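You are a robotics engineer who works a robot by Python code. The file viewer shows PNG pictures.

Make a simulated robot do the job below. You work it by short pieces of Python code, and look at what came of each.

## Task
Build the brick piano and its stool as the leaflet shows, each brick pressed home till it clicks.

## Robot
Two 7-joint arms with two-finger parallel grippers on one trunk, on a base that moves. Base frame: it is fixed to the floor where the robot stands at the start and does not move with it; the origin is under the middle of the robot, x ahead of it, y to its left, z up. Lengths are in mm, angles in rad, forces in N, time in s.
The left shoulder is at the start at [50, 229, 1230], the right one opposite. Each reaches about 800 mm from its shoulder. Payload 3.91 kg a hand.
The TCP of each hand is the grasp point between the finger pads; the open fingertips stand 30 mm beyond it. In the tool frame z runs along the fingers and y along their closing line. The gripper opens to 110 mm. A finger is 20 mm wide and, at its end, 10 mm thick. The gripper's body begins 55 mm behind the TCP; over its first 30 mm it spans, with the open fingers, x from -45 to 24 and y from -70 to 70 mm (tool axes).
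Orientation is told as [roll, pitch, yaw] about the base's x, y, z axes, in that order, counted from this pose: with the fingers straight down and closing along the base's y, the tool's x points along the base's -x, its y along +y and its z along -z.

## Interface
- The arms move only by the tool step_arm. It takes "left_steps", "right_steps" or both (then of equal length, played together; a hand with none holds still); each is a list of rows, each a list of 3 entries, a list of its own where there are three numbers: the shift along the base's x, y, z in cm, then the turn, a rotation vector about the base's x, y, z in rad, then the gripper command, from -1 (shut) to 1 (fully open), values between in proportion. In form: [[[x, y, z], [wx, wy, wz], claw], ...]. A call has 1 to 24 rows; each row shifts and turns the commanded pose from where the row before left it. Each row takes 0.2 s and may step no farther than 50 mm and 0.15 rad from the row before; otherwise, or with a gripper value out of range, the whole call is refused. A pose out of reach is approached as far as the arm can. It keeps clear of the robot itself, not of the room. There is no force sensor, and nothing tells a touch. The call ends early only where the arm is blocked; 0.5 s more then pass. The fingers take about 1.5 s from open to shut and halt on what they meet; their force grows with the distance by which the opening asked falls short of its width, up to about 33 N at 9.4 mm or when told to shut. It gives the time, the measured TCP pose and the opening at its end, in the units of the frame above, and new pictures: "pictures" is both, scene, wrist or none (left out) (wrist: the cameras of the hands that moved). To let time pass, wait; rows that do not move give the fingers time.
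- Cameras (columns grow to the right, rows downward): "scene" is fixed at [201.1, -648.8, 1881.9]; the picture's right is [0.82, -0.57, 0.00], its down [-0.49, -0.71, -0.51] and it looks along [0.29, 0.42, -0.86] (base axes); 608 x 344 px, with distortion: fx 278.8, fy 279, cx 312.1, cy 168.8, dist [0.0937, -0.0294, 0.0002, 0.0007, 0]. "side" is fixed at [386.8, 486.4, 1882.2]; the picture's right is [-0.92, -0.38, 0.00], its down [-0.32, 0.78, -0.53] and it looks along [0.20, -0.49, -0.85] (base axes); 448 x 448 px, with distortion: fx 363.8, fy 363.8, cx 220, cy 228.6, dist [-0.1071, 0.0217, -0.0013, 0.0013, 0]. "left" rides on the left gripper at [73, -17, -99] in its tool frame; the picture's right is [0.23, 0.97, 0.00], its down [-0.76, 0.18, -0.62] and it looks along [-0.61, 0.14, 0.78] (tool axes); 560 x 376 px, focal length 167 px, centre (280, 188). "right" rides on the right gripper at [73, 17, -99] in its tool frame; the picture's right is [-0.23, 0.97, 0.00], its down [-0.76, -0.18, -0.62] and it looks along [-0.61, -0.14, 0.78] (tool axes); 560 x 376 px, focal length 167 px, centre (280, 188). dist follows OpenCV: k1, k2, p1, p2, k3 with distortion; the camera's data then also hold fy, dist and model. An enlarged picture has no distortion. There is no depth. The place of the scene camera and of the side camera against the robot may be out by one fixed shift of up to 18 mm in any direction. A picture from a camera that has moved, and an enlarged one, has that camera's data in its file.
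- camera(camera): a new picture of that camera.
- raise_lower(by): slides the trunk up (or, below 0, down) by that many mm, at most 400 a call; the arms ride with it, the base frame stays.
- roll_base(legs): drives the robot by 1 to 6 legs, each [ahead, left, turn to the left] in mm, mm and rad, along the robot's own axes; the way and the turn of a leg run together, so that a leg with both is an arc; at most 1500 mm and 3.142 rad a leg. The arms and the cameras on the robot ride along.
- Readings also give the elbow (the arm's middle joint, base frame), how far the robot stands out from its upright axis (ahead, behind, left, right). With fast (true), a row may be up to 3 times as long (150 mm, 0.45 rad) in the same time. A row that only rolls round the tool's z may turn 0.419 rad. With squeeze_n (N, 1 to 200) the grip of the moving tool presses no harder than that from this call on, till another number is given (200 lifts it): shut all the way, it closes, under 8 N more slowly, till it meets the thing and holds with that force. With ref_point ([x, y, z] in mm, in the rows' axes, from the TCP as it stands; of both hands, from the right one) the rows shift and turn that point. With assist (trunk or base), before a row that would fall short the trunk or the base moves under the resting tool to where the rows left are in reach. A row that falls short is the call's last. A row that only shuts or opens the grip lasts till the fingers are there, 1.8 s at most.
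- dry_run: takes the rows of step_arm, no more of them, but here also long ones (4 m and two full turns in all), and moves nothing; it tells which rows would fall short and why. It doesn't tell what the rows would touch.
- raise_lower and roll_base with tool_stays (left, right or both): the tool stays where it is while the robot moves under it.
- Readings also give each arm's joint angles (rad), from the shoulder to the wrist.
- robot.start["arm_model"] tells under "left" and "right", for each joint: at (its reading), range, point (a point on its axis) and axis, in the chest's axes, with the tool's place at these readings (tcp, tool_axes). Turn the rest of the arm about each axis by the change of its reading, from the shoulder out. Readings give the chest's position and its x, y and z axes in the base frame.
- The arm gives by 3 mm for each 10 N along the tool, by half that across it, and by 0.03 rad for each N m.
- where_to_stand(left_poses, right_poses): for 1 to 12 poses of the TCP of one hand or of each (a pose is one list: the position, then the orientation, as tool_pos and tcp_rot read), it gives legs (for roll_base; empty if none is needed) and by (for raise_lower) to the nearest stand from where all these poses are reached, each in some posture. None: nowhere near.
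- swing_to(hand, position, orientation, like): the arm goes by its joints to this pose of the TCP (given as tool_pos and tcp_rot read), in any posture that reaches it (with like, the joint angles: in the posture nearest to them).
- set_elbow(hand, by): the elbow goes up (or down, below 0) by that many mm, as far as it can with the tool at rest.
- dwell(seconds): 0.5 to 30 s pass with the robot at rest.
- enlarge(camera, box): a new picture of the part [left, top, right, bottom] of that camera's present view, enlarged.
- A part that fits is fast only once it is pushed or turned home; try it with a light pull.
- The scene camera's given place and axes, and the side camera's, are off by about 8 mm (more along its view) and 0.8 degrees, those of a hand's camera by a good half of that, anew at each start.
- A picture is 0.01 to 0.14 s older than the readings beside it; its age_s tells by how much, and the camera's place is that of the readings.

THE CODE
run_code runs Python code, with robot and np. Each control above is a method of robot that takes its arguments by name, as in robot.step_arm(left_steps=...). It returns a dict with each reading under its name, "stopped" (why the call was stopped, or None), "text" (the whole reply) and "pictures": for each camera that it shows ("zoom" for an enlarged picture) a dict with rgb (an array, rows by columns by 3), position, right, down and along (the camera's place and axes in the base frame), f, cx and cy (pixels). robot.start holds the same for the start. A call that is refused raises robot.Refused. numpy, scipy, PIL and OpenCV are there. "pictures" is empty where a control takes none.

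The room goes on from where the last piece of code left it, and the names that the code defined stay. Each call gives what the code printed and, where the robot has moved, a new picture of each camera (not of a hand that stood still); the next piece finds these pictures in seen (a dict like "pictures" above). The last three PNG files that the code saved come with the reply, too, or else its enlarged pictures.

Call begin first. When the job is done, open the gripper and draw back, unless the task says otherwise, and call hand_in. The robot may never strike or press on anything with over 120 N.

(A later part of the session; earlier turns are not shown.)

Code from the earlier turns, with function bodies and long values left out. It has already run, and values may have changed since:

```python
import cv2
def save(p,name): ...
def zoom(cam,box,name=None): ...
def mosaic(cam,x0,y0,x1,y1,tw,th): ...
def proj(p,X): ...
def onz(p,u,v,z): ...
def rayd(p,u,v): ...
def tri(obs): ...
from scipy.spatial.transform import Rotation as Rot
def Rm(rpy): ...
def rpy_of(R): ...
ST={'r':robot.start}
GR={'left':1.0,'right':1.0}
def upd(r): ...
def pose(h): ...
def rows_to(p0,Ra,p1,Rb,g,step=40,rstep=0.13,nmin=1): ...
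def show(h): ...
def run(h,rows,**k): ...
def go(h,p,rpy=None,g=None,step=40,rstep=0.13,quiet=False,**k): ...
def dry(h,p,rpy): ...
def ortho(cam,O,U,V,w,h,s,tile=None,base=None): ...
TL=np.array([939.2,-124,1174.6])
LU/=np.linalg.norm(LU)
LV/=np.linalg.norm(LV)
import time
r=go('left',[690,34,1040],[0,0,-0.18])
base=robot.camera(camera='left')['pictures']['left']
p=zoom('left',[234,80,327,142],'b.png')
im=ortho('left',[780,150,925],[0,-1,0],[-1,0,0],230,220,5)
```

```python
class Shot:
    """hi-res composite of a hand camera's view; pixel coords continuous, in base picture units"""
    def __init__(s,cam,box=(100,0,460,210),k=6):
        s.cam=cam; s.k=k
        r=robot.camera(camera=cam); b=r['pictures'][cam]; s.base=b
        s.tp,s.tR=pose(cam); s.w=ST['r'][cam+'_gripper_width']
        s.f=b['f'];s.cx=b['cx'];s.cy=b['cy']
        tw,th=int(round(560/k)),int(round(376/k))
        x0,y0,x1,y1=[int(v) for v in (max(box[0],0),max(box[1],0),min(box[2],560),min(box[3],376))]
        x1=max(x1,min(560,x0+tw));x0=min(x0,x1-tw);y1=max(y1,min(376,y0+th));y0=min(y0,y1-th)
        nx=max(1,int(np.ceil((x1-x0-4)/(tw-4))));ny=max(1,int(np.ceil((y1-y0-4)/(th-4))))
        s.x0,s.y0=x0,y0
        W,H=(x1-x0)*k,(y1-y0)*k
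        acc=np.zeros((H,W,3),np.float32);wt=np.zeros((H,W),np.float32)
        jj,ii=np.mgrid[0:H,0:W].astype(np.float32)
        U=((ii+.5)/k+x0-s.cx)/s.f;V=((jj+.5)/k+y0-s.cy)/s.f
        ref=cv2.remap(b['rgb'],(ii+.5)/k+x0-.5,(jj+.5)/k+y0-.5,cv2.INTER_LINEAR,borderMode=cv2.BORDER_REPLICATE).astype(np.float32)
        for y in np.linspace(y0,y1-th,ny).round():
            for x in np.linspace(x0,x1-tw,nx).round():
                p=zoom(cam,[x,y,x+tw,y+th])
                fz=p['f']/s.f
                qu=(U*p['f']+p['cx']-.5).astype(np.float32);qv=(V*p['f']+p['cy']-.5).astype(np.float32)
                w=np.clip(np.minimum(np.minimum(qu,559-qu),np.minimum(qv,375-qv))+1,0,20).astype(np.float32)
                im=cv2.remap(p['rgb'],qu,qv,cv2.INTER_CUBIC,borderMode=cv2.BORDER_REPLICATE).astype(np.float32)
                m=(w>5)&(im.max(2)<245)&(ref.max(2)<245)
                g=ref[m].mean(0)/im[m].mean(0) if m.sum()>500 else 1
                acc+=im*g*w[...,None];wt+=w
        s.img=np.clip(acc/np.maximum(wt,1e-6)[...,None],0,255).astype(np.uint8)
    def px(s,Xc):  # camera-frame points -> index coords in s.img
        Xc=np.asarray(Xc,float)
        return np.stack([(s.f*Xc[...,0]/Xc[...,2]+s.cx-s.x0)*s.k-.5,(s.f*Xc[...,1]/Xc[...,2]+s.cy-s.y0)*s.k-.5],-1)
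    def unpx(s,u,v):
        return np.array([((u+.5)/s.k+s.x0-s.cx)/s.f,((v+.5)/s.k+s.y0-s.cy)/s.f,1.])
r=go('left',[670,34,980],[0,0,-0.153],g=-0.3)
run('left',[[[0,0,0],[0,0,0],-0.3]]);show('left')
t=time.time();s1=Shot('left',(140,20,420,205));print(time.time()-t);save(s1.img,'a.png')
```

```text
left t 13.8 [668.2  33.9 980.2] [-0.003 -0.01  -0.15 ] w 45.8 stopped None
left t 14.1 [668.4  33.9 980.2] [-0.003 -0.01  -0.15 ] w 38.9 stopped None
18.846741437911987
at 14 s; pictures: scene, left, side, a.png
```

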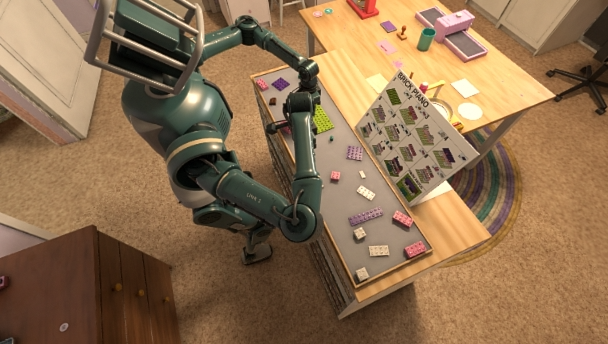

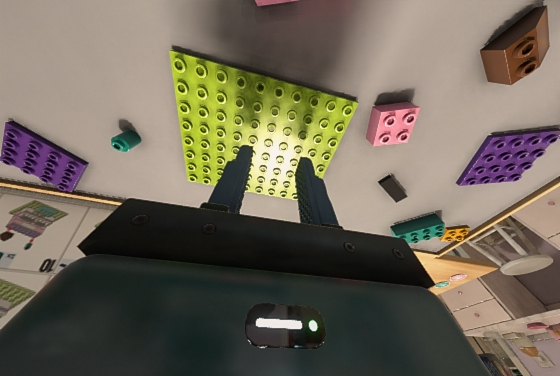

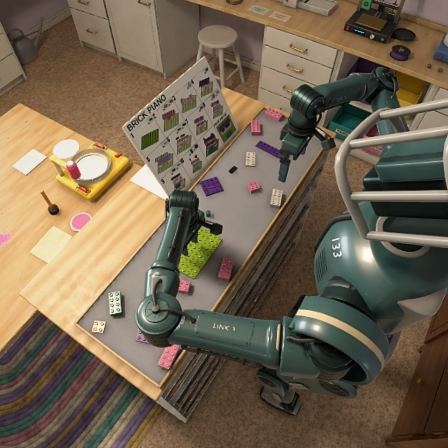

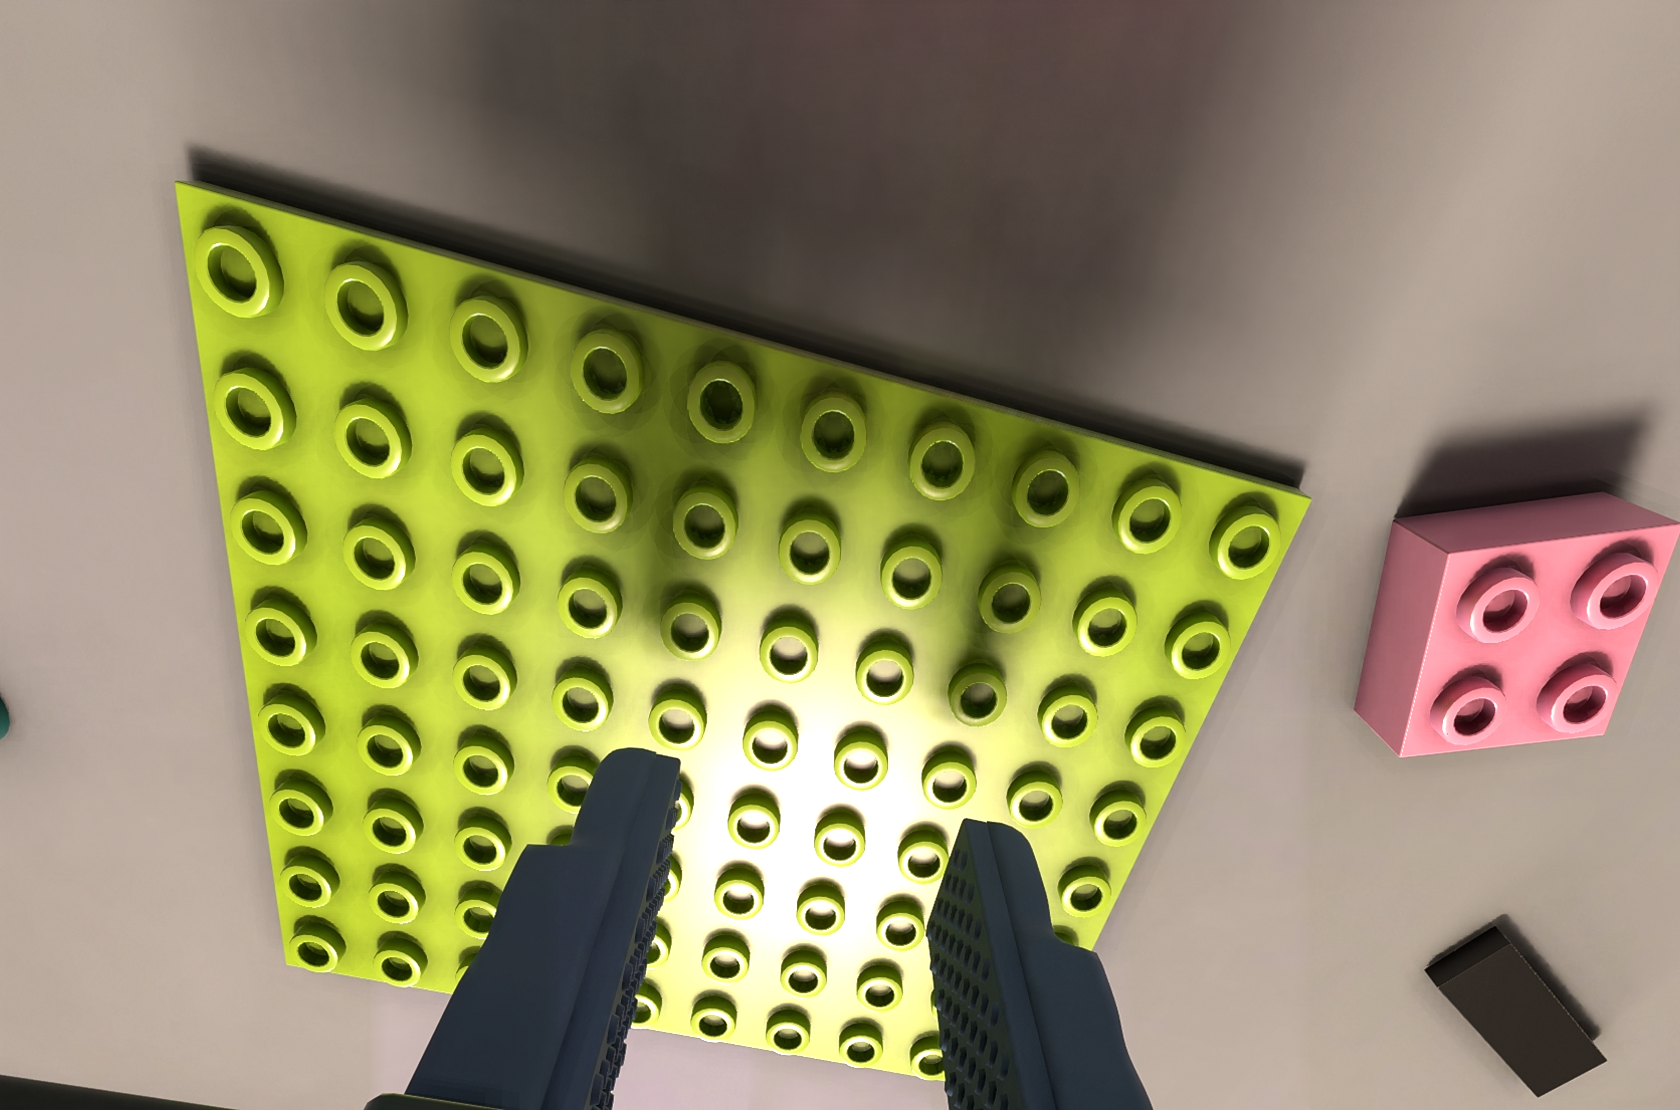

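```python
from scipy.optimize import least_squares
from scipy import ndimage as ndi
def Tm(R=None,p=(0,0,0)):
    T=np.eye(4); T[:3,3]=p
    if R is not None: T[:3,:3]=R
    return T
def Tz(x,y,z,yaw): return Tm(Rot.from_euler('z',yaw).as_matrix(),(x,y,z))
def Tv(v): return Tm(Rot.from_rotvec(v[3:6]).as_matrix(),v[:3])
def ap(T,X): return np.asarray(X,float)@T[:3,:3].T+T[:3,3]
inv=np.linalg.inv
def desc(T): return np.r_[T[:3,3].round(2),Rot.from_matrix(T[:3,:3]).as_euler('xyz').round(4)]
np.set_printoptions(suppress=True,linewidth=160)
def ortho_R(M):
    u,_,v=np.linalg.svd(M);return u@v
def nominal(s):
    b=s.base; return inv(Tm(s.tR,s.tp))@Tm(ortho_R(np.c_[b['right'],b['down'],b['along']]),b['position'])
def _init(s,cam,box=(100,0,460,210),k=6):
    s.cam=cam; s.k=k
    b=robot.camera(camera=cam)['pictures'][cam]; s.base=b
    s.tp,s.tR=pose(cam); s.w=ST['r'][cam+'_gripper_width']; s.Twt=Tm(s.tR,s.tp)
    s.f=b['f'];s.cx=b['cx'];s.cy=b['cy']
    tw,th=int(round(560/k)),int(round(376/k))
    x0,y0,x1,y1=[int(v) for v in (max(box[0],0),max(box[1],0),min(box[2],560),min(box[3],376))]
    x1=max(x1,min(560,x0+tw));x0=min(x0,x1-tw);y1=max(y1,min(376,y0+th));y0=min(y0,y1-th)
    nx=max(1,int(np.ceil((x1-x0-4)/(tw-4))));ny=max(1,int(np.ceil((y1-y0-4)/(th-4))))
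    s.x0,s.y0=x0,y0
    W,H=(x1-x0)*k,(y1-y0)*k
    acc=np.zeros((H,W,3),np.float32);wt=np.zeros((H,W),np.float32)
    for y in np.linspace(y0,y1-th,ny).round().astype(int):
        for x in np.linspace(x0,x1-tw,nx).round().astype(int):
            p=zoom(cam,[x,y,x+tw,y+th])
            sl=(slice((y-y0)*k,(y-y0+th)*k),slice((x-x0)*k,(x-x0+tw)*k))
            jj,ii=np.mgrid[sl].astype(np.float32)
            bu=((ii+.5)/k+x0).astype(np.float32);bv=((jj+.5)/k+y0).astype(np.float32)
            ref=cv2.remap(b['rgb'],bu-.5,bv-.5,cv2.INTER_LINEAR,borderMode=cv2.BORDER_REPLICATE).astype(np.float32)
            qu=((bu-s.cx)/s.f*p['f']+p['cx']-.5).astype(np.float32);qv=((bv-s.cy)/s.f*p['f']+p['cy']-.5).astype(np.float32)
            w=np.clip(np.minimum(np.minimum(qu,559-qu),np.minimum(qv,375-qv))+1,1e-3,20).astype(np.float32)
            im=cv2.remap(p['rgb'],qu,qv,cv2.INTER_CUBIC,borderMode=cv2.BORDER_REPLICATE).astype(np.float32)
            g=ref[::4,::4].mean()/im[::4,::4].mean()
            acc[sl]+=im*(g*w)[...,None];wt[sl]+=w
    s.img=np.clip(acc/np.maximum(wt,1e-6)[...,None],0,255).astype(np.uint8)
Shot.__init__=_init
s1.Twt=Tm(s1.tR,s1.tp)
TC={'left':nominal(s1)}; print(TC['left'].round(4))
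D=dict(P=16.,gap=0.1,hs=4.5,ri=3.1,ro=4.7,hb=19.2,hp=6.4)
def seg(a,b,d=1.0,trim=0.8):
    a=np.array(a,float);b=np.array(b,float);L=np.linalg.norm(b-a);t=(b-a)/L
    u=np.linspace(trim,L-trim,max(2,int(L/d)));return a+u[:,None]*t,np.tile(t,(len(u),1))
def circ(c,r,n=16):
    a=(np.arange(n)+.5)*2*np.pi/n
    return np.array(c,float)+r*np.c_[np.cos(a),np.sin(a),0*a],np.c_[-np.sin(a),np.cos(a),0*a]
def grad_img(s):
    if not hasattr(s,'g'):
        s.g=cv2.GaussianBlur(np.sqrt(s.img.astype(np.float32)+8)*16,(0,0),0.8)
    return s.g
def search(s,Pc,Tc,R,prior=0.0):
    uv=s.px(Pc);t=s.px(Pc+0.05*Tc)-uv;t/=np.linalg.norm(t,axis=1)[:,None]+1e-12;n=np.c_[-t[:,1],t[:,0]]
    o=np.arange(-R-1,R+1.01,0.5);g=grad_img(s);prof=0
    for dt in (-1.2,0,1.2):
        q=(uv[:,None,:]+o[None,:,None]*n[:,None,:]+dt*t[:,None,:]).astype(np.float32)
        prof=prof+cv2.remap(g,q[...,0],q[...,1],cv2.INTER_LINEAR,borderMode=cv2.BORDER_REPLICATE)/3
    d=np.linalg.norm(prof[:,2:]-prof[:,:-2],axis=2);oo=o[1:-1]
    loc=(d[:,1:-1]>=d[:,:-2])&(d[:,1:-1]>=d[:,2:])
    sc=d[:,1:-1]*loc*np.exp(-prior*(oo[1:-1]/R)**2)
    i=sc.argmax(1)+1;k=np.arange(len(i));a,b,c=d[k,i-1],d[k,i],d[k,i+1]
    off=oo[i]+0.5*np.clip(0.5*(a-c)/(a-2*b+c-1e-9),-1,1)
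    H,W=s.img.shape[:2]
    ok=(sc.max(1)>3)&(uv[:,0]>R+2)&(uv[:,0]<W-R-3)&(uv[:,1]>R+2)&(uv[:,1]<H-R-3)&(Pc[:,2]>10)
    return uv+off[:,None]*n,n,b,ok
def hit_box(O,X,lo,hi,eps=0.15):
    d=X-O;L=np.linalg.norm(d,axis=1);d=d/L[:,None];d=np.where(abs(d)<1e-9,1e-9,d)
    t1=(np.array(lo)+eps-O)/d;t2=(np.array(hi)-eps-O)/d
    tn=np.minimum(t1,t2).max(1);tf=np.maximum(t1,t2).min(1)
    return (tn<tf)&(tn<L)&(tf>0)
def finger_occ(s,Pc,w=None,m=1.0):
    w=s.w if w is None else w
    T=TC[s.cam];X=ap(T,Pc);O=T[:3,3];occ=hit_box(O,X,(-45,-72,-90),(26,72,-53))
    for sg in (-1,1):
        for (xa,th,z0,z1) in ((10,10,-5,30),(13,19,-60,8)):
            ys=sorted([sg*(w/2-m),sg*(w/2+th+m+1)])
            occ|=hit_box(O,X,(-xa-m,ys[0],z0),(xa+m,ys[1],z1+m),0)
    return occ
def fit(s,Tco,P,T,vis=None,Rs=(12,8,5,3,3),free=(0,1,2,3,4,5),wts=None,prior=0.5):
    free=list(free)
    for R in Rs:
        Pc=ap(Tco,P);m=np.ones(len(P),bool) if vis is None else vis(Tco)
        idx=np.where(m)[0]
        q,n,st,ok=search(s,Pc[idx],T[idx]@Tco[:3,:3].T,R,prior)
        idx,q,n,st=idx[ok],q[ok],n[ok],st[ok]
        w=np.sqrt(np.minimum(st,25)/25)*(1 if wts is None else wts[idx])
        def mk(x):
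            v=np.zeros(6);v[free]=x;v[3:]*=0.02;return Tco@Tv(v)
        f=lambda x:((s.px(ap(mk(x),P[idx]))-q)*n).sum(1)
        sol=least_squares(lambda x:w*f(x),np.zeros(len(free)),loss='cauchy',f_scale=max(0.6,R/5))
        res=f(sol.x);Tco=mk(sol.x)
    return Tco,dict(idx=idx,q=q,n=n,res=res,w=w,inl=(abs(res)<1.2).mean(),mad=np.median(abs(res)),N=len(idx))
def draw(s,items,name,crop=None,sc=1):
    im=s.img.copy()
    if sc!=1: im=cv2.resize(im,None,fx=sc,fy=sc,interpolation=cv2.INTER_CUBIC)
    for Pc,col in items:
        for u,v in s.px(Pc):
            if -10<u<5000 and -10<v<5000: cv2.circle(im,(int(((u+.5)*sc-.5)*16),int(((v+.5)*sc-.5)*16)),14,col,-1,cv2.LINE_AA,4)
    if crop is not None:
        x0,y0,x1,y1=[int(max(0,c*sc)) for c in crop];im=im[y0:y1,x0:x1]
    save(im,name);return im
def plate_model(outer=True):
    Ps=[];Ts=[];K=[];a,b=4*D['P']-D['gap'],5*D['P']-D['gap']
    cs=[(a,b,0),(a,-b,0),(-a,-b,0),(-a,b,0)]
    for i in range(4):
        p,t=seg(cs[i],cs[(i+1)%4]);Ps.append(p);Ts.append(t);K+=[0]*len(p)
    for r_ in range(8):
        for c in range(10):
            for kk,rad in ((1,D['ri']),(2,D['ro']))[:1+outer]:
                p,t=circ(((3.5-r_)*D['P'],(4.5-c)*D['P'],D['hs']),rad);Ps.append(p);Ts.append(t);K+=[kk]*len(p)
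    return np.vstack(Ps),np.vstack(Ts),np.array(K)
def pnp(s,obj,uv):
    d=np.array([s.unpx(*p)[:2] for p in uv])
    ok,rv,tv=cv2.solvePnP(np.array(obj,float),d,np.eye(3),None,flags=cv2.SOLVEPNP_SQPNP)
    return Tv(np.r_[tv.ravel(),rv.ravel()])
st=lambda r_,c:((3.5-r_)*16,(4.5-c)*16,4.5)
Tcp=pnp(s1,[st(7,9),st(7,0),st(0,9),st(2,0),st(4,4)],[(232,272),(1247,546),(313,949),(1086,895),(885,679)])
print(desc(s1.Twt@TC['left']@Tcp))
P,T,K=plate_model(False)
Tcp,info=fit(s1,Tcp,P,T,lambda Tc:~finger_occ(s1,ap(Tc,P)),Rs=(6,4,3,3))
print(desc(s1.Twt@TC['left']@Tcp),info['inl'],info['mad'],info['N'])
P,T,K=plate_model()
m=~finger_occ(s1,ap(Tcp,P))
draw(s1,[(ap(Tcp,P[m]),(255,0,0))],'a.png',(150,150,750,600),2.5);draw(s1,[(ap(Tcp,P[m]),(255,0,0))],'b.png',(750,600,1350,1110),2.5);
```

```text
[[  0.2275  -0.7625  -0.6056  72.2372]
 [  0.9738   0.1785   0.141  -16.4155]
 [  0.0005  -0.6218   0.7831 -97.8785]
 [  0.       0.       0.       1.    ]]
[668.35    21.57   911.37    -0.2675   0.1216  -0.2191]
[668.16    21.39   912.33    -0.2671   0.1258  -0.216 ] 0.5260223048327137 1.101006352155065 538
at 14 s; pictures: a.png, b.png
```

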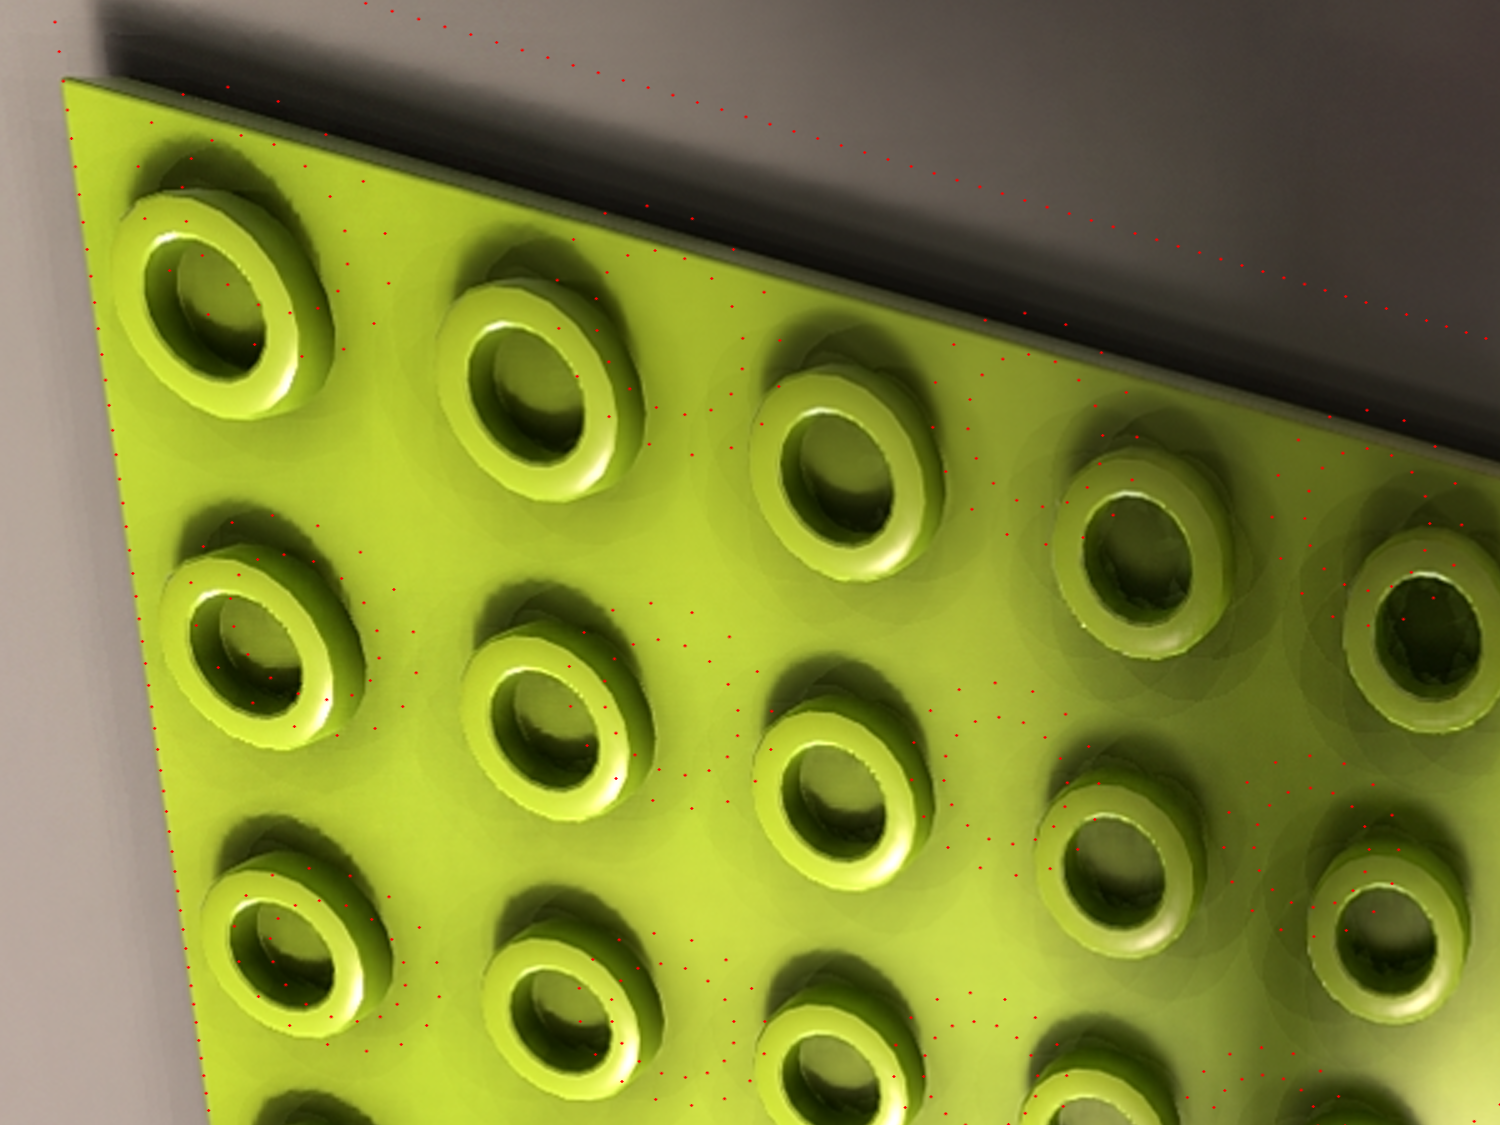

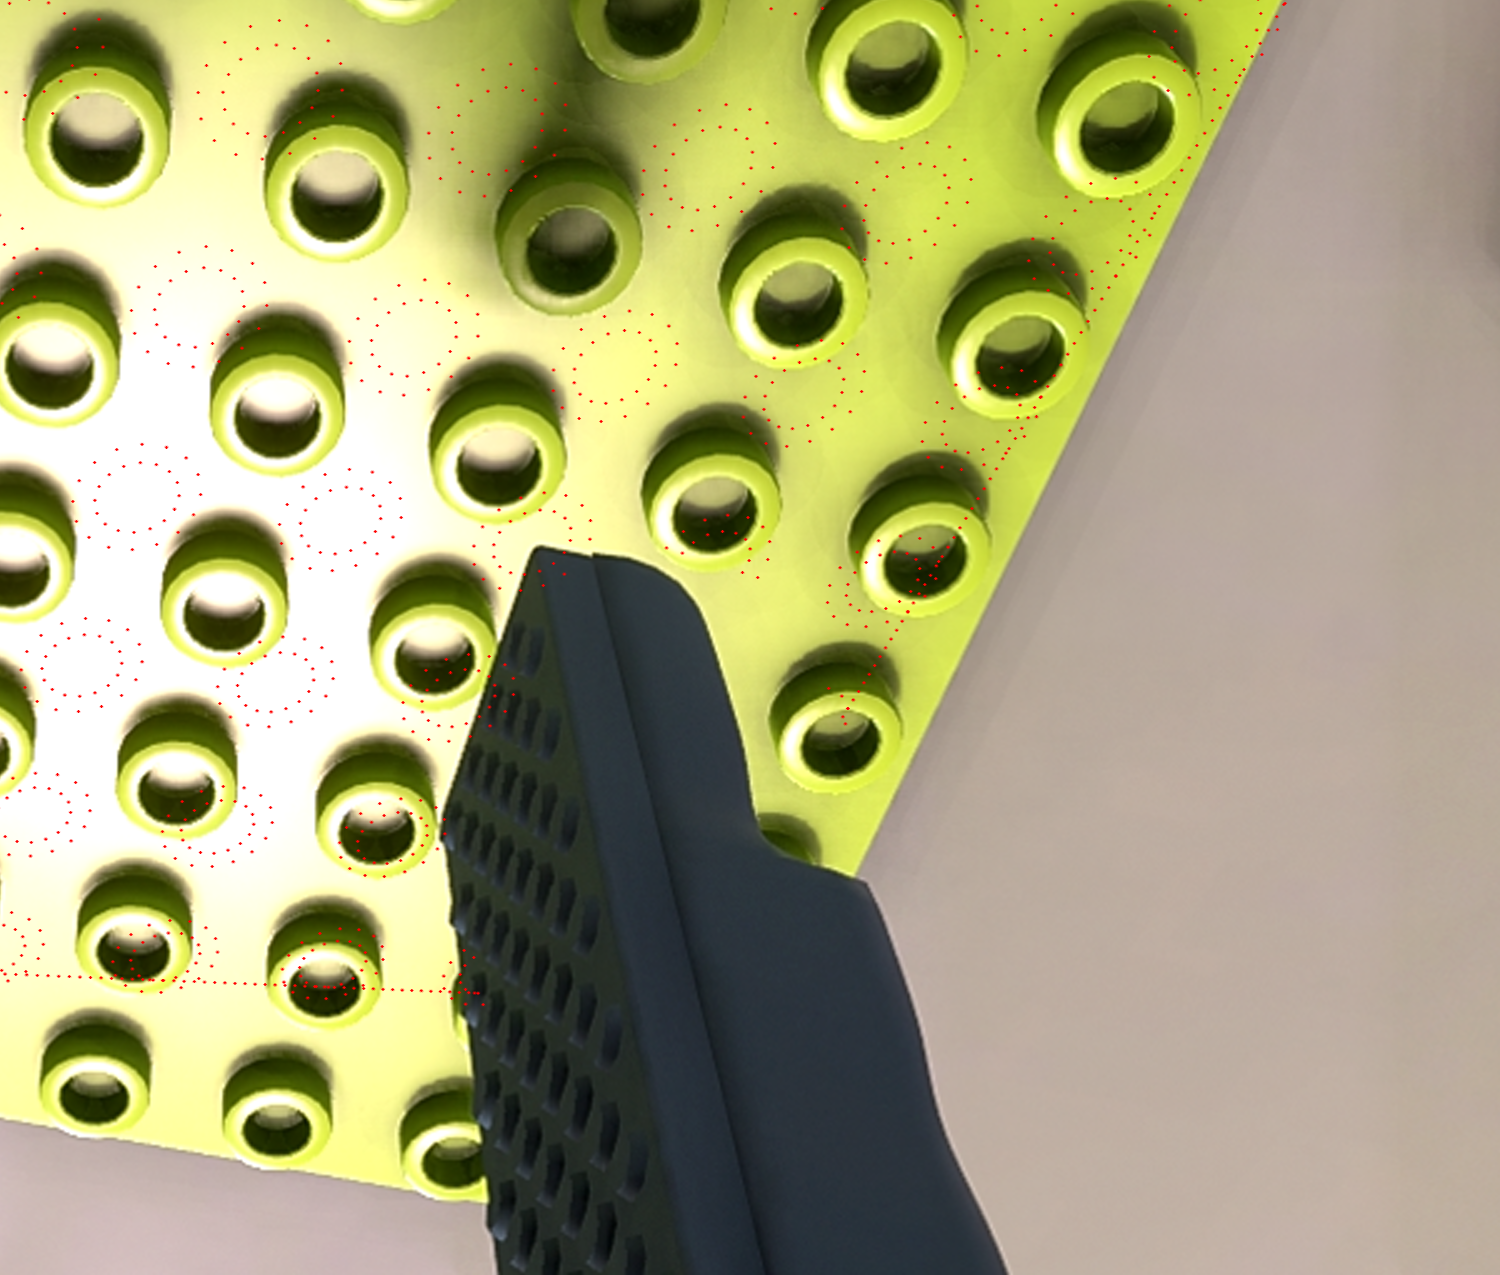

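```python
Tcp=pnp(s1,[st(7,9),st(7,0),st(0,9),st(3,0),st(5,3)],[(232,272),(1247,546),(313,949),(1086,895),(885,679)])
print(desc(s1.Twt@TC['left']@Tcp))
for it in range(3):
    P,T,K=plate_model(True)
    Tcp,info=fit(s1,Tcp,P,T,lambda Tc:~finger_occ(s1,ap(Tc,P)),Rs=(5,3,3))
    idx,q,n,w=info['idx'],info['q'],info['n'],info['w']
    keys=['gap','hs','ri','ro'];D0=dict(D)
    PP={}
    for k_ in keys:
        D[k_]+=0.001;PP[k_]=(plate_model()[0]-P)/0.001;D[k_]=D0[k_]
    def f(x):
        Q=P+sum(PP[k_]*x[6+i] for i,k_ in enumerate(keys))
        return ((s1.px(ap(Tcp@Tv(x[:6]*[1,1,1,.02,.02,.02]),Q[idx]))-q)*n).sum(1)
    sol=least_squares(lambda x:w*f(x),np.zeros(10),loss='cauchy',f_scale=0.6)
    for i,k_ in enumerate(keys): D[k_]+=sol.x[6+i]
    Tcp=Tcp@Tv(sol.x[:6]*[1,1,1,.02,.02,.02]);res=f(sol.x)
    print(desc(s1.Twt@TC['left']@Tcp),info['inl'],info['N'],[np.median(abs(res[K[idx]==j])).round(2) for j in range(3)],{k:round(v,2) for k,v in D.items()})
P,T,K=plate_model()
m=~finger_occ(s1,ap(Tcp,P))
draw(s1,[(ap(Tcp,P[m]),(255,0,0))],'a.png',(150,150,750,600),2.5);draw(s1,[(ap(Tcp,P[m]),(255,0,0))],'b.png',(750,600,1350,1110),2.5);
```

```text
[673.65    12.69   911.76    -0.0049   0.0113  -0.1547]
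[673.79    12.72   912.65    -0.0034   0.0037  -0.1526] 0.7960607304062371 2437 [np.float64(1.14), np.float64(0.62), np.float64(0.78)] {'P': 16.0, 'gap': np.float64(0.3), 'hs': np.float64(4.13), 'ri': np.float64(2.95), 'ro': np.float64(4.62), 'hb': 19.2, 'hp': 6.4}
[673.79    12.72   912.66    -0.0034   0.0037  -0.1526] 0.938347718865598 2433 [np.float64(0.11), np.float64(0.16), np.float64(0.23)] {'P': 16.0, 'gap': np.float64(0.3), 'hs': np.float64(4.12), 'ri': np.float64(2.95), 'ro': np.float64(4.61), 'hb': 19.2, 'hp': 6.4}
[673.79    12.72   912.66    -0.0033   0.0037  -0.1526] 0.93711467324291 2433 [np.float64(0.11), np.float64(0.16), np.float64(0.23)] {'P': 16.0, 'gap': np.float64(0.3), 'hs': np.float64(4.12), 'ri': np.float64(2.95), 'ro': np.float64(4.61), 'hb': 19.2, 'hp': 6.4}
at 14 s; pictures: a.png, b.png
```

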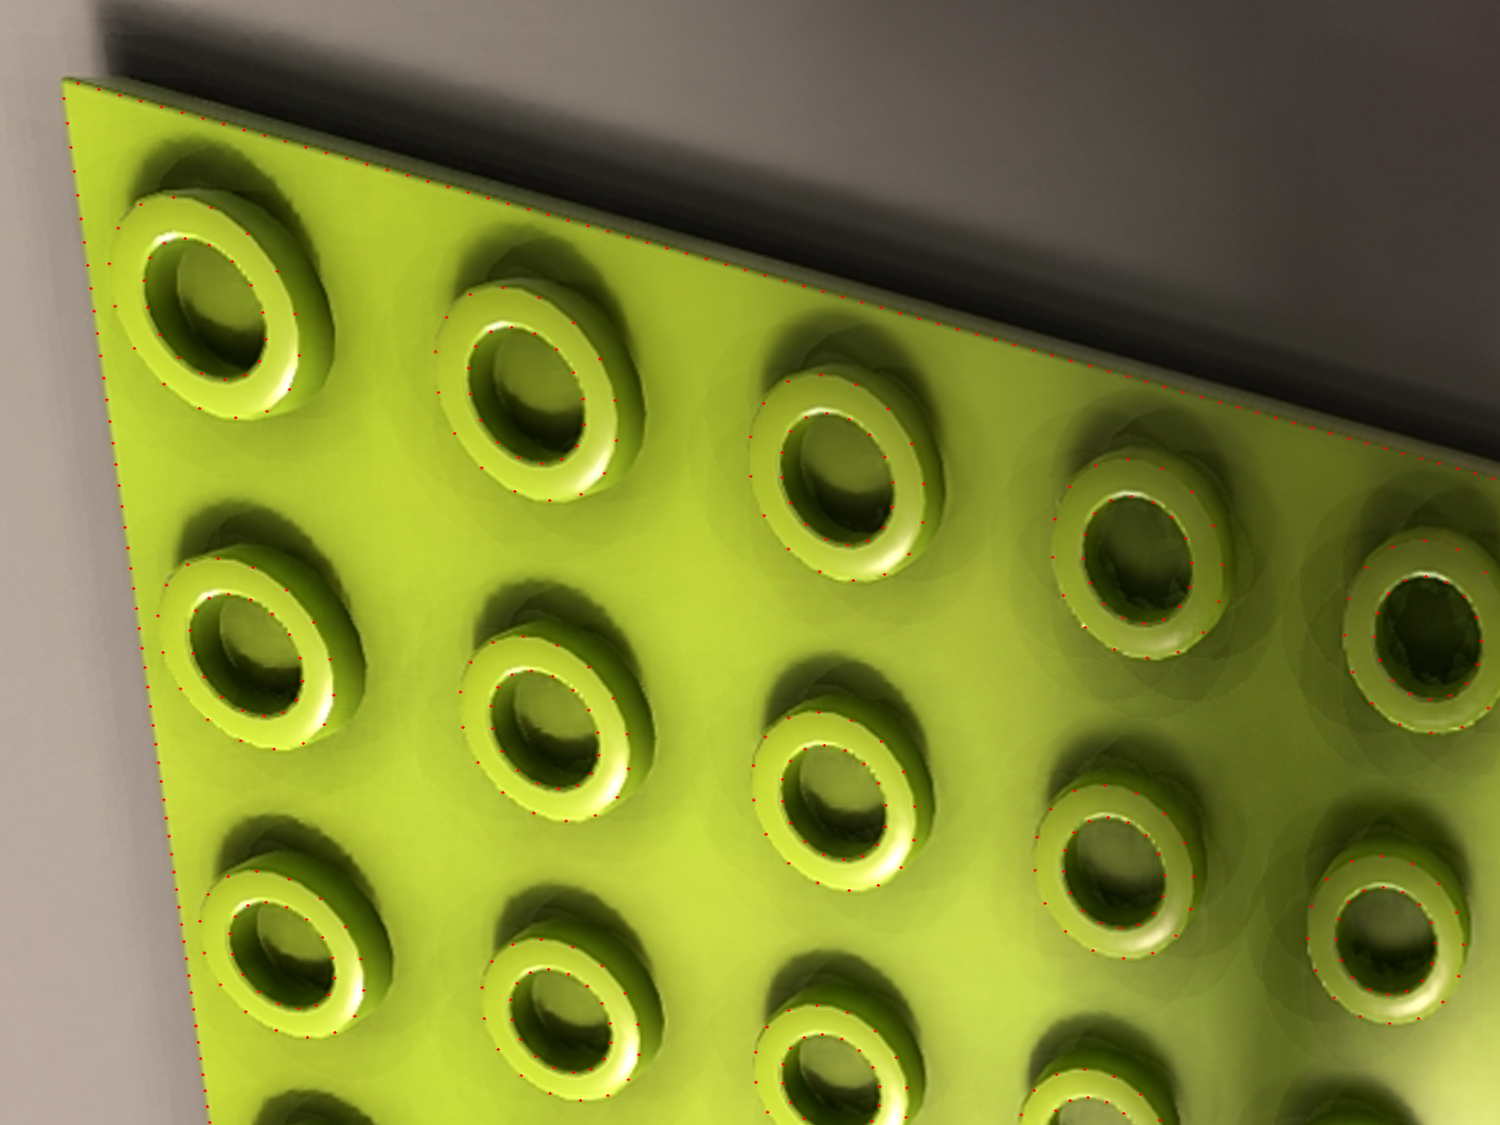

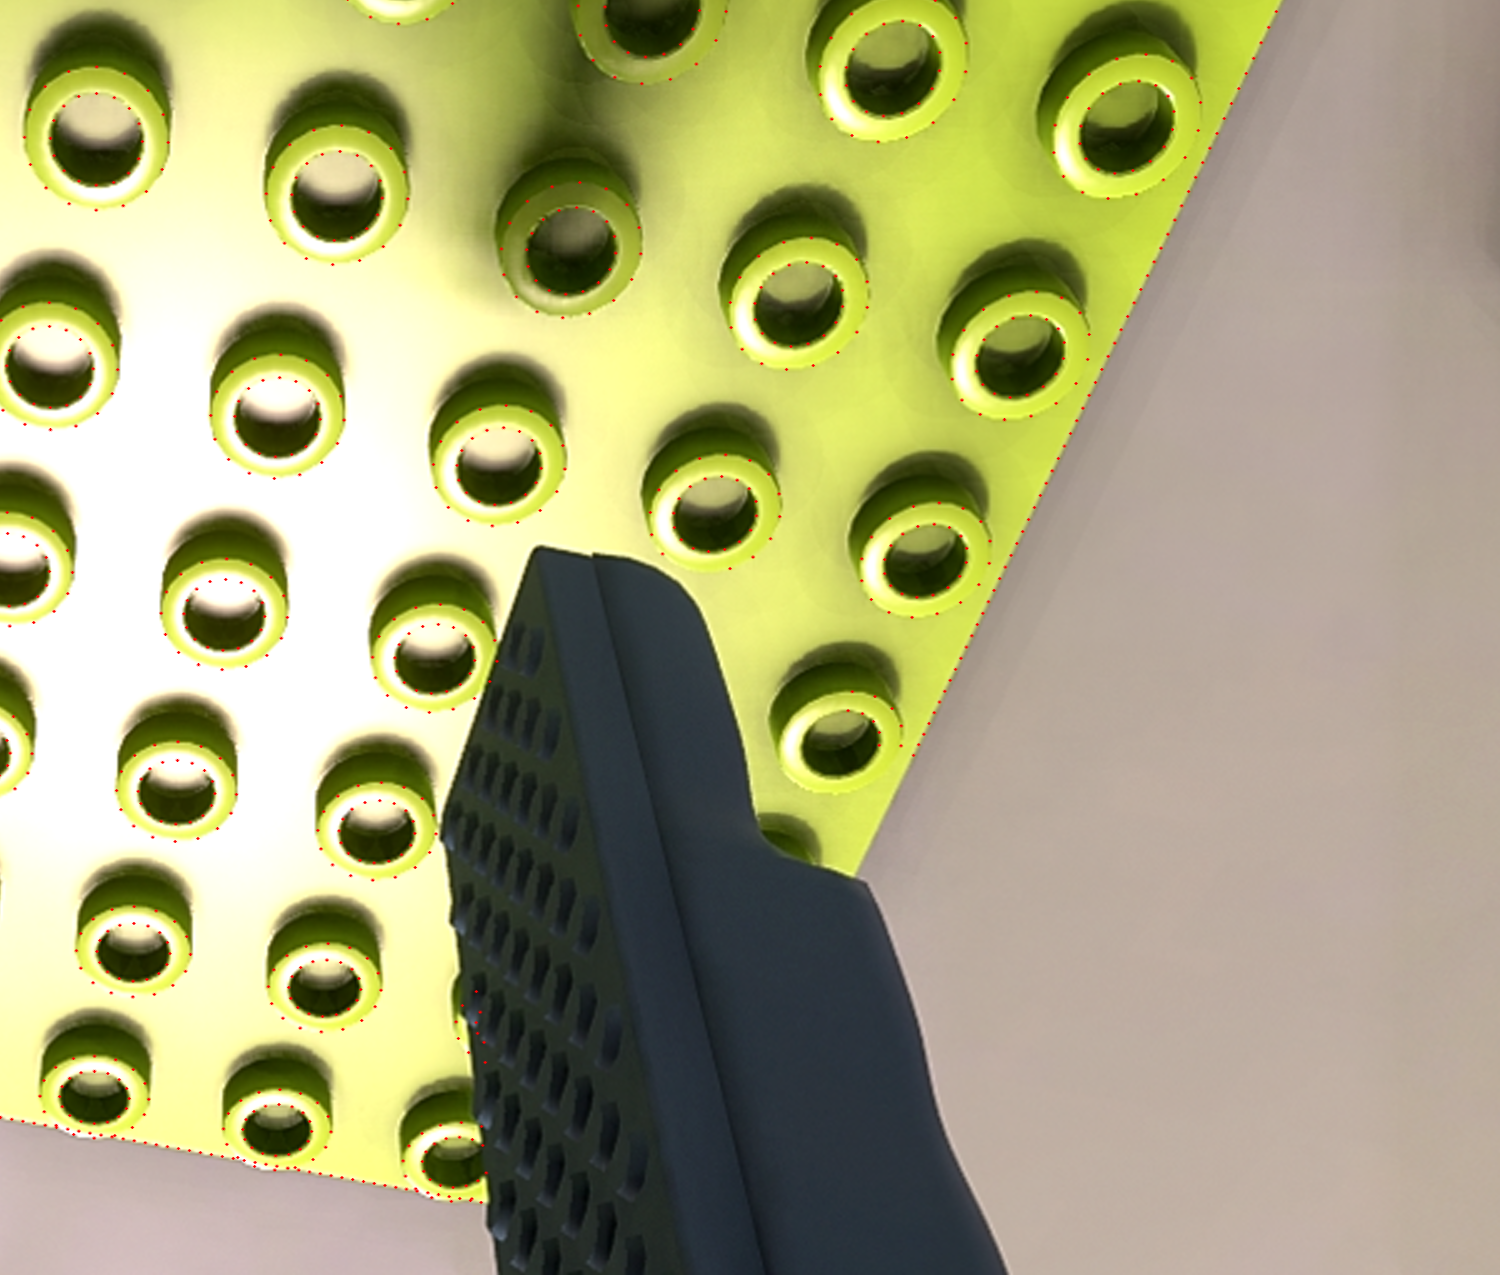

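```python
D={k:float(v) for k,v in D.items()};D['gap']=0.3
Twp=s1.Twt@TC['left']@Tcp; Twp=Tz(*Twp[:3,3],desc(Twp)[5])
def bbox(cam,Xw,m=8):
    p,R=pose(cam);Xc=ap(inv(Tm(R,p)@TC[cam]),Xw);u=166.8*Xc[:,0]/Xc[:,2]+280;v=166.8*Xc[:,1]/Xc[:,2]+188
    return [max(0,u.min()-m),max(0,v.min()-m),min(560,u.max()+m),min(215,v.max()+m)]
def coarse(s,Tco,P,T,vis=None,rng=6,stp=1.0,yaws=(0,),zs=(0,),sig=2.0,nmax=600):
    if vis is not None: m=vis(Tco);P=P[m];T=T[m]
    if len(P)>nmax: i=np.random.RandomState(0).choice(len(P),nmax,False);P=P[i];T=T[i]
    g=cv2.GaussianBlur(grad_img(s),(0,0),sig)
    gx=cv2.Sobel(g,cv2.CV_32F,1,0)/8;gy=cv2.Sobel(g,cv2.CV_32F,0,1)/8
    o=np.arange(-rng,rng+1e-6,stp);dx,dy=[a.ravel() for a in np.meshgrid(o,o)];best=(-1,None)
    for z in zs:
      for yw in yaws:
        Tq=Tco@Tz(0,0,z,yw);Pc=ap(Tq,P);uv=s.px(Pc);t=s.px(Pc+0.05*T@Tq[:3,:3].T)-uv;t/=np.linalg.norm(t,axis=1)[:,None]
        sh=np.c_[dx,dy,0*dx]@Tq[:3,:3].T;q=s.px(Pc[None]+sh[:,None]).astype(np.float32)
        a=cv2.remap(gx,q[...,0],q[...,1],cv2.INTER_LINEAR);b=cv2.remap(gy,q[...,0],q[...,1],cv2.INTER_LINEAR)
        v=np.linalg.norm(-a*t[None,:,1,None]+b*t[None,:,0,None],axis=2)
        sc=np.sqrt(v).mean(1);i=sc.argmax()
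        if sc[i]>best[0]: best=(sc[i],Tq@Tz(dx[i],dy[i],0,0))
    return best[1],best[0]
def see_plate0(cam,k=4):
    P,T,K=plate_model()
    s=Shot(cam,bbox(cam,ap(Twp,P[K==0])),k)
    T0=inv(s.Twt@TC[cam])@Twp;vis=lambda Tc:~finger_occ(s,ap(Tc,P),m=2)
    T1,_=coarse(s,T0,P,T,vis,rng=7,stp=0.7,zs=(-3,0,3),yaws=(-.01,0,.01),sig=1.5)
    T1,info=fit(s,T1,P,T,vis,Rs=(4,3,2,2))
    print('   plate',desc(s.Twt@TC[cam]@T1),round(info['inl'],2),round(info['mad'],2),info['N'])
    return s,T1,info
CAL={'left':[(s1.Twt,Tcp)],'right':[]}
def calview(h,dz,roll,pitch,yaw,dxy=(0,0),back=10):
    R=Rot.from_euler('z',yaw-0.153).as_matrix()@Rm([roll,pitch,0])
    p=Twp[:3,3]-R[:,2]*dz-R[:,0]*back+np.r_[dxy,0]
    go(h,p,R,g=1)
    s,T1,info=see_plate0(h)
    if info['inl']>0.8: CAL[h].append((s.Twt,T1))
t=time.time()
for a in [(90,0,0,0),(90,0,0,0.8),(90,0,0,1.55),(100,0.3,0,0.8),(100,0,-0.35,0),(100,0,0,-0.8),(90,0,0,-1.57)]:
    calview('left',*a)
print(time.time()-t)
```

```text
left t 15.3 [ 685.     9.8 1004.5] [ 0.002  0.004 -0.152] w 110.1 stopped None
   plate [674.47    11.22   913.26    -0.0054   0.0026  -0.1544] 0.95 0.17 2973
left t 17.1 [ 682.9   18.6 1001.2] [-0.001 -0.001  0.643] w 110.1 stopped None
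   plate [678.94    12.1    912.88    -0.0073   0.0007  -0.1549] 0.97 0.16 3071
left t 18.7 [ 675.1   23.6 1003.3] [-0.002 -0.002  1.407] w 110.1 stopped None
   plate [679.93    14.76   913.76    -0.0049  -0.0045  -0.15  ] 0.98 0.15 3078
left t 20.4 [ 699.7   -6.9 1007.2] [0.303 0.004 0.64 ] w 110.1 stopped None
   plate [677.86    12.75   911.41    -0.0057  -0.0016  -0.1522] 0.97 0.17 3073
left t 22.5 [ 646.3   17.7 1011.5] [-0.001 -0.356 -0.155] w 110.1 stopped None
   plate [673.63    11.56   913.01    -0.007    0.0045  -0.1561] 0.97 0.16 3046
left t 24.3 [ 682.2    4.5 1010.8] [ 0.     0.004 -0.954] w 110.1 stopped None
   plate [672.12    14.17   912.36    -0.0008   0.006   -0.1515] 0.96 0.16 3060
left t 26.1 [ 673.2    2.6 1003.5] [-0.002  0.002 -1.718] w 110.1 stopped None
   plate [673.52    17.68   912.99     0.0067   0.0052  -0.154 ] 0.98 0.14 3099
41.14994215965271
at 26 s; pictures: scene, left, side, 142_zoom.png, 143_zoom.png, 144_zoom.png
```

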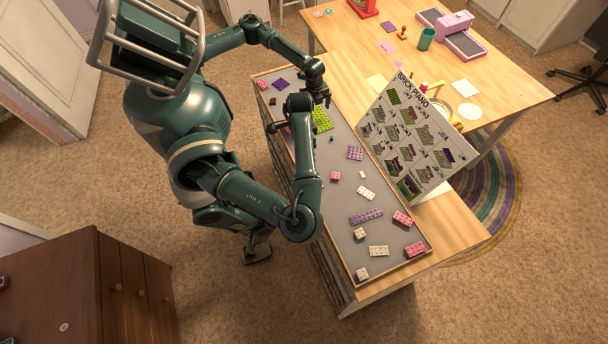

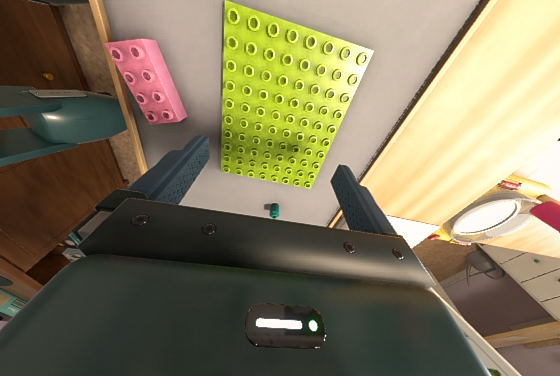

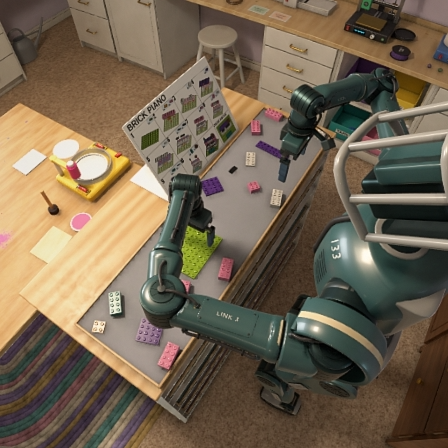

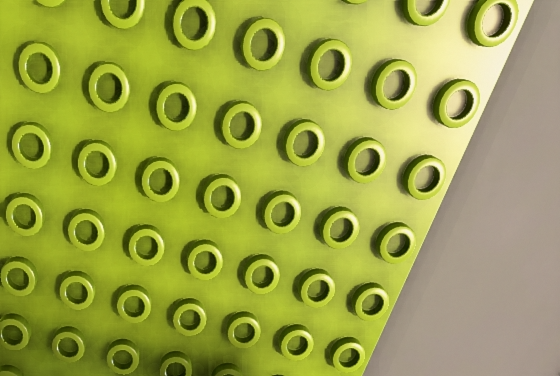

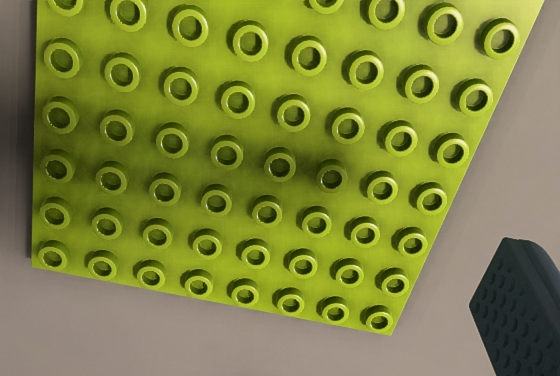

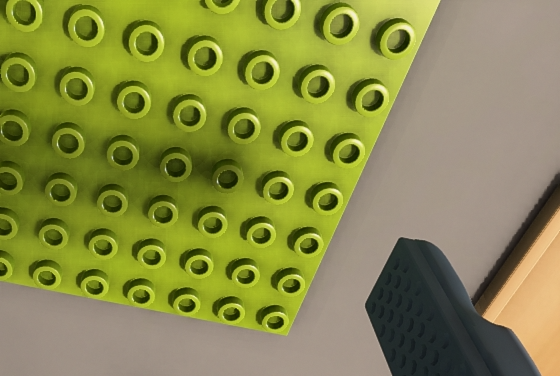

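```python
def handeye(h,scale=True):
    def f(x):
        Tc=TC[h]@Tv(x[:6]);Tp=Twp@Tz(*x[6:10]);out=[]
        for Twt,Tcp_ in CAL[h]:
            A=Tcp_.copy();A[:3,3]*=1+x[10]*scale
            E=inv(Twt)@Tp@inv(A)@inv(Tc)
            out.append(np.r_[E[:3,3]/0.5,Rot.from_matrix(E[:3,:3]).as_rotvec()/0.002])
        return np.r_[np.concatenate(out),x[10]*1e-3]
    sol=least_squares(f,np.zeros(11),x_scale=[1,1,1,.01,.01,.01,1,1,1,.01,.01])
    sd=np.sqrt(np.diag(inv(sol.jac.T@sol.jac)))
    print(sol.x.round(4));print(sd.round(4));print((f(sol.x)[:-1].reshape(-1,6)*[.5,.5,.5,2,2,2]).round(2))
    return TC[h]@Tv(sol.x[:6]),Twp@Tz(*sol.x[6:10])
a,b=handeye('left');print(a.round(4),desc(b))
a,b=handeye('left',False);print(a.round(4),desc(b))
TC['left']=a;Twp=b
save(s1.img[::8,::8],'a.png')
```

```text
[ 3.3231  1.2724 -2.1146 -0.0055  0.0013  0.0045  1.9399  3.6796 -0.3581 -0.0031  0.0186]
[0.4044 1.2887 2.8185 0.0007 0.0028 0.0031 0.2334 0.2329 1.1627 0.0041 0.0136]
[[-0.84  0.08  0.11  1.67  0.77  0.49]
 [-0.23  0.78  0.28 -0.44  1.78 -1.4 ]
 [ 0.9   0.64 -0.08  0.37 -1.22 -1.88]
 [ 0.36 -0.28  0.76  0.4  -0.43  3.05]
 [ 0.36 -0.57 -0.62 -0.18  0.62 -0.18]
 [-0.47  0.42  0.43 -1.73 -0.1  -0.64]
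 [ 0.01  0.21 -0.8   0.08  0.87  1.54]
 [-0.1  -1.27 -0.07 -0.16 -2.29 -0.99]]
[[   0.2248   -0.7602   -0.6095   73.3036]
 [   0.9744    0.1733    0.1433  -13.2507]
 [  -0.0033   -0.6261    0.7797 -100.3239]
 [   0.        0.        0.        1.    ]] [676.27    16.06   912.3      0.       0.      -0.1557]
[ 3.2556 -0.1153  1.5435 -0.0055  0.0013  0.0045  1.8861  3.6358 -0.589  -0.0031  0.    ]
[   0.3963    0.7912    0.87      0.0007    0.0028    0.0031    0.23      0.2307    1.1503    0.0041 1000.    ]
[[-1.12 -0.22 -0.32  1.67  0.77  0.49]
 [-0.17  0.85  0.29 -0.44  1.78 -1.4 ]
 [ 0.92  0.71 -0.13  0.37 -1.22 -1.88]
 [ 0.37 -0.23  0.74  0.4  -0.43  3.05]
 [ 0.34 -0.54 -0.45 -0.18  0.62 -0.18]
 [-0.37  0.46  0.61 -1.73 -0.1  -0.63]
 [ 0.08  0.21 -0.66  0.08  0.87  1.54]
 [-0.05 -1.24 -0.07 -0.16 -2.29 -0.99]]
[[  0.2248  -0.7602  -0.6095  72.131 ]
 [  0.9744   0.1733   0.1433 -13.0482]
 [ -0.0033  -0.6261   0.7797 -96.5962]
 [  0.       0.       0.       1.    ]] [676.21    16.02   912.07     0.       0.      -0.1557]
at 26 s; pictures: a.png
```

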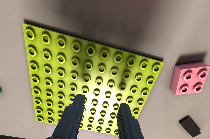

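```python
def grip(h,g,n=1,**k):
    GR[h]=g; r=run(h,[[[0,0,0],[0,0,0],float(g)]]*n,**k); return r
gw=lambda w: w/55.-1
def finger_pts(w):
    Ps=[]
    for sg in (-1,1):
        y=sg*w/2
        for a,b in [((10,y,30),(-10,y,30)),((10,y,30),(10,y,0)),((-10,y,30),(-10,y,0)),((10,y,30),(10,y+sg*10,30))]:
            Ps.append(seg(a,b,1,0)[0])
    return np.vstack(Ps)
go('left',[640,-130,1050],[0,0,-0.155],g=1)
FS={}
for w in (110,20):
    grip('left',gw(w),3);show('left')
    s=Shot('left',(170,120,370,200) if w>50 else (230,130,323,192));FS['left',w]=s
    draw(s,[(ap(inv(TC['left']),finger_pts(s.w)),(255,0,0))],'a.png' if w>50 else 'b.png',sc=1.5 if w>50 else 2.5)
```

```text
left t 29.1 [ 638.6 -129.1 1051.1] [ 0.006  0.    -0.154] w 110.1 stopped None
left t 29.8 [ 638.4 -128.6 1051.2] [ 0.004  0.    -0.156] w 110.1 stopped None
left t 31.8 [ 638.5 -128.6 1051.2] [ 0.004  0.    -0.156] w 20.3 stopped None
at 32 s; pictures: scene, left, side, a.png, b.png
```

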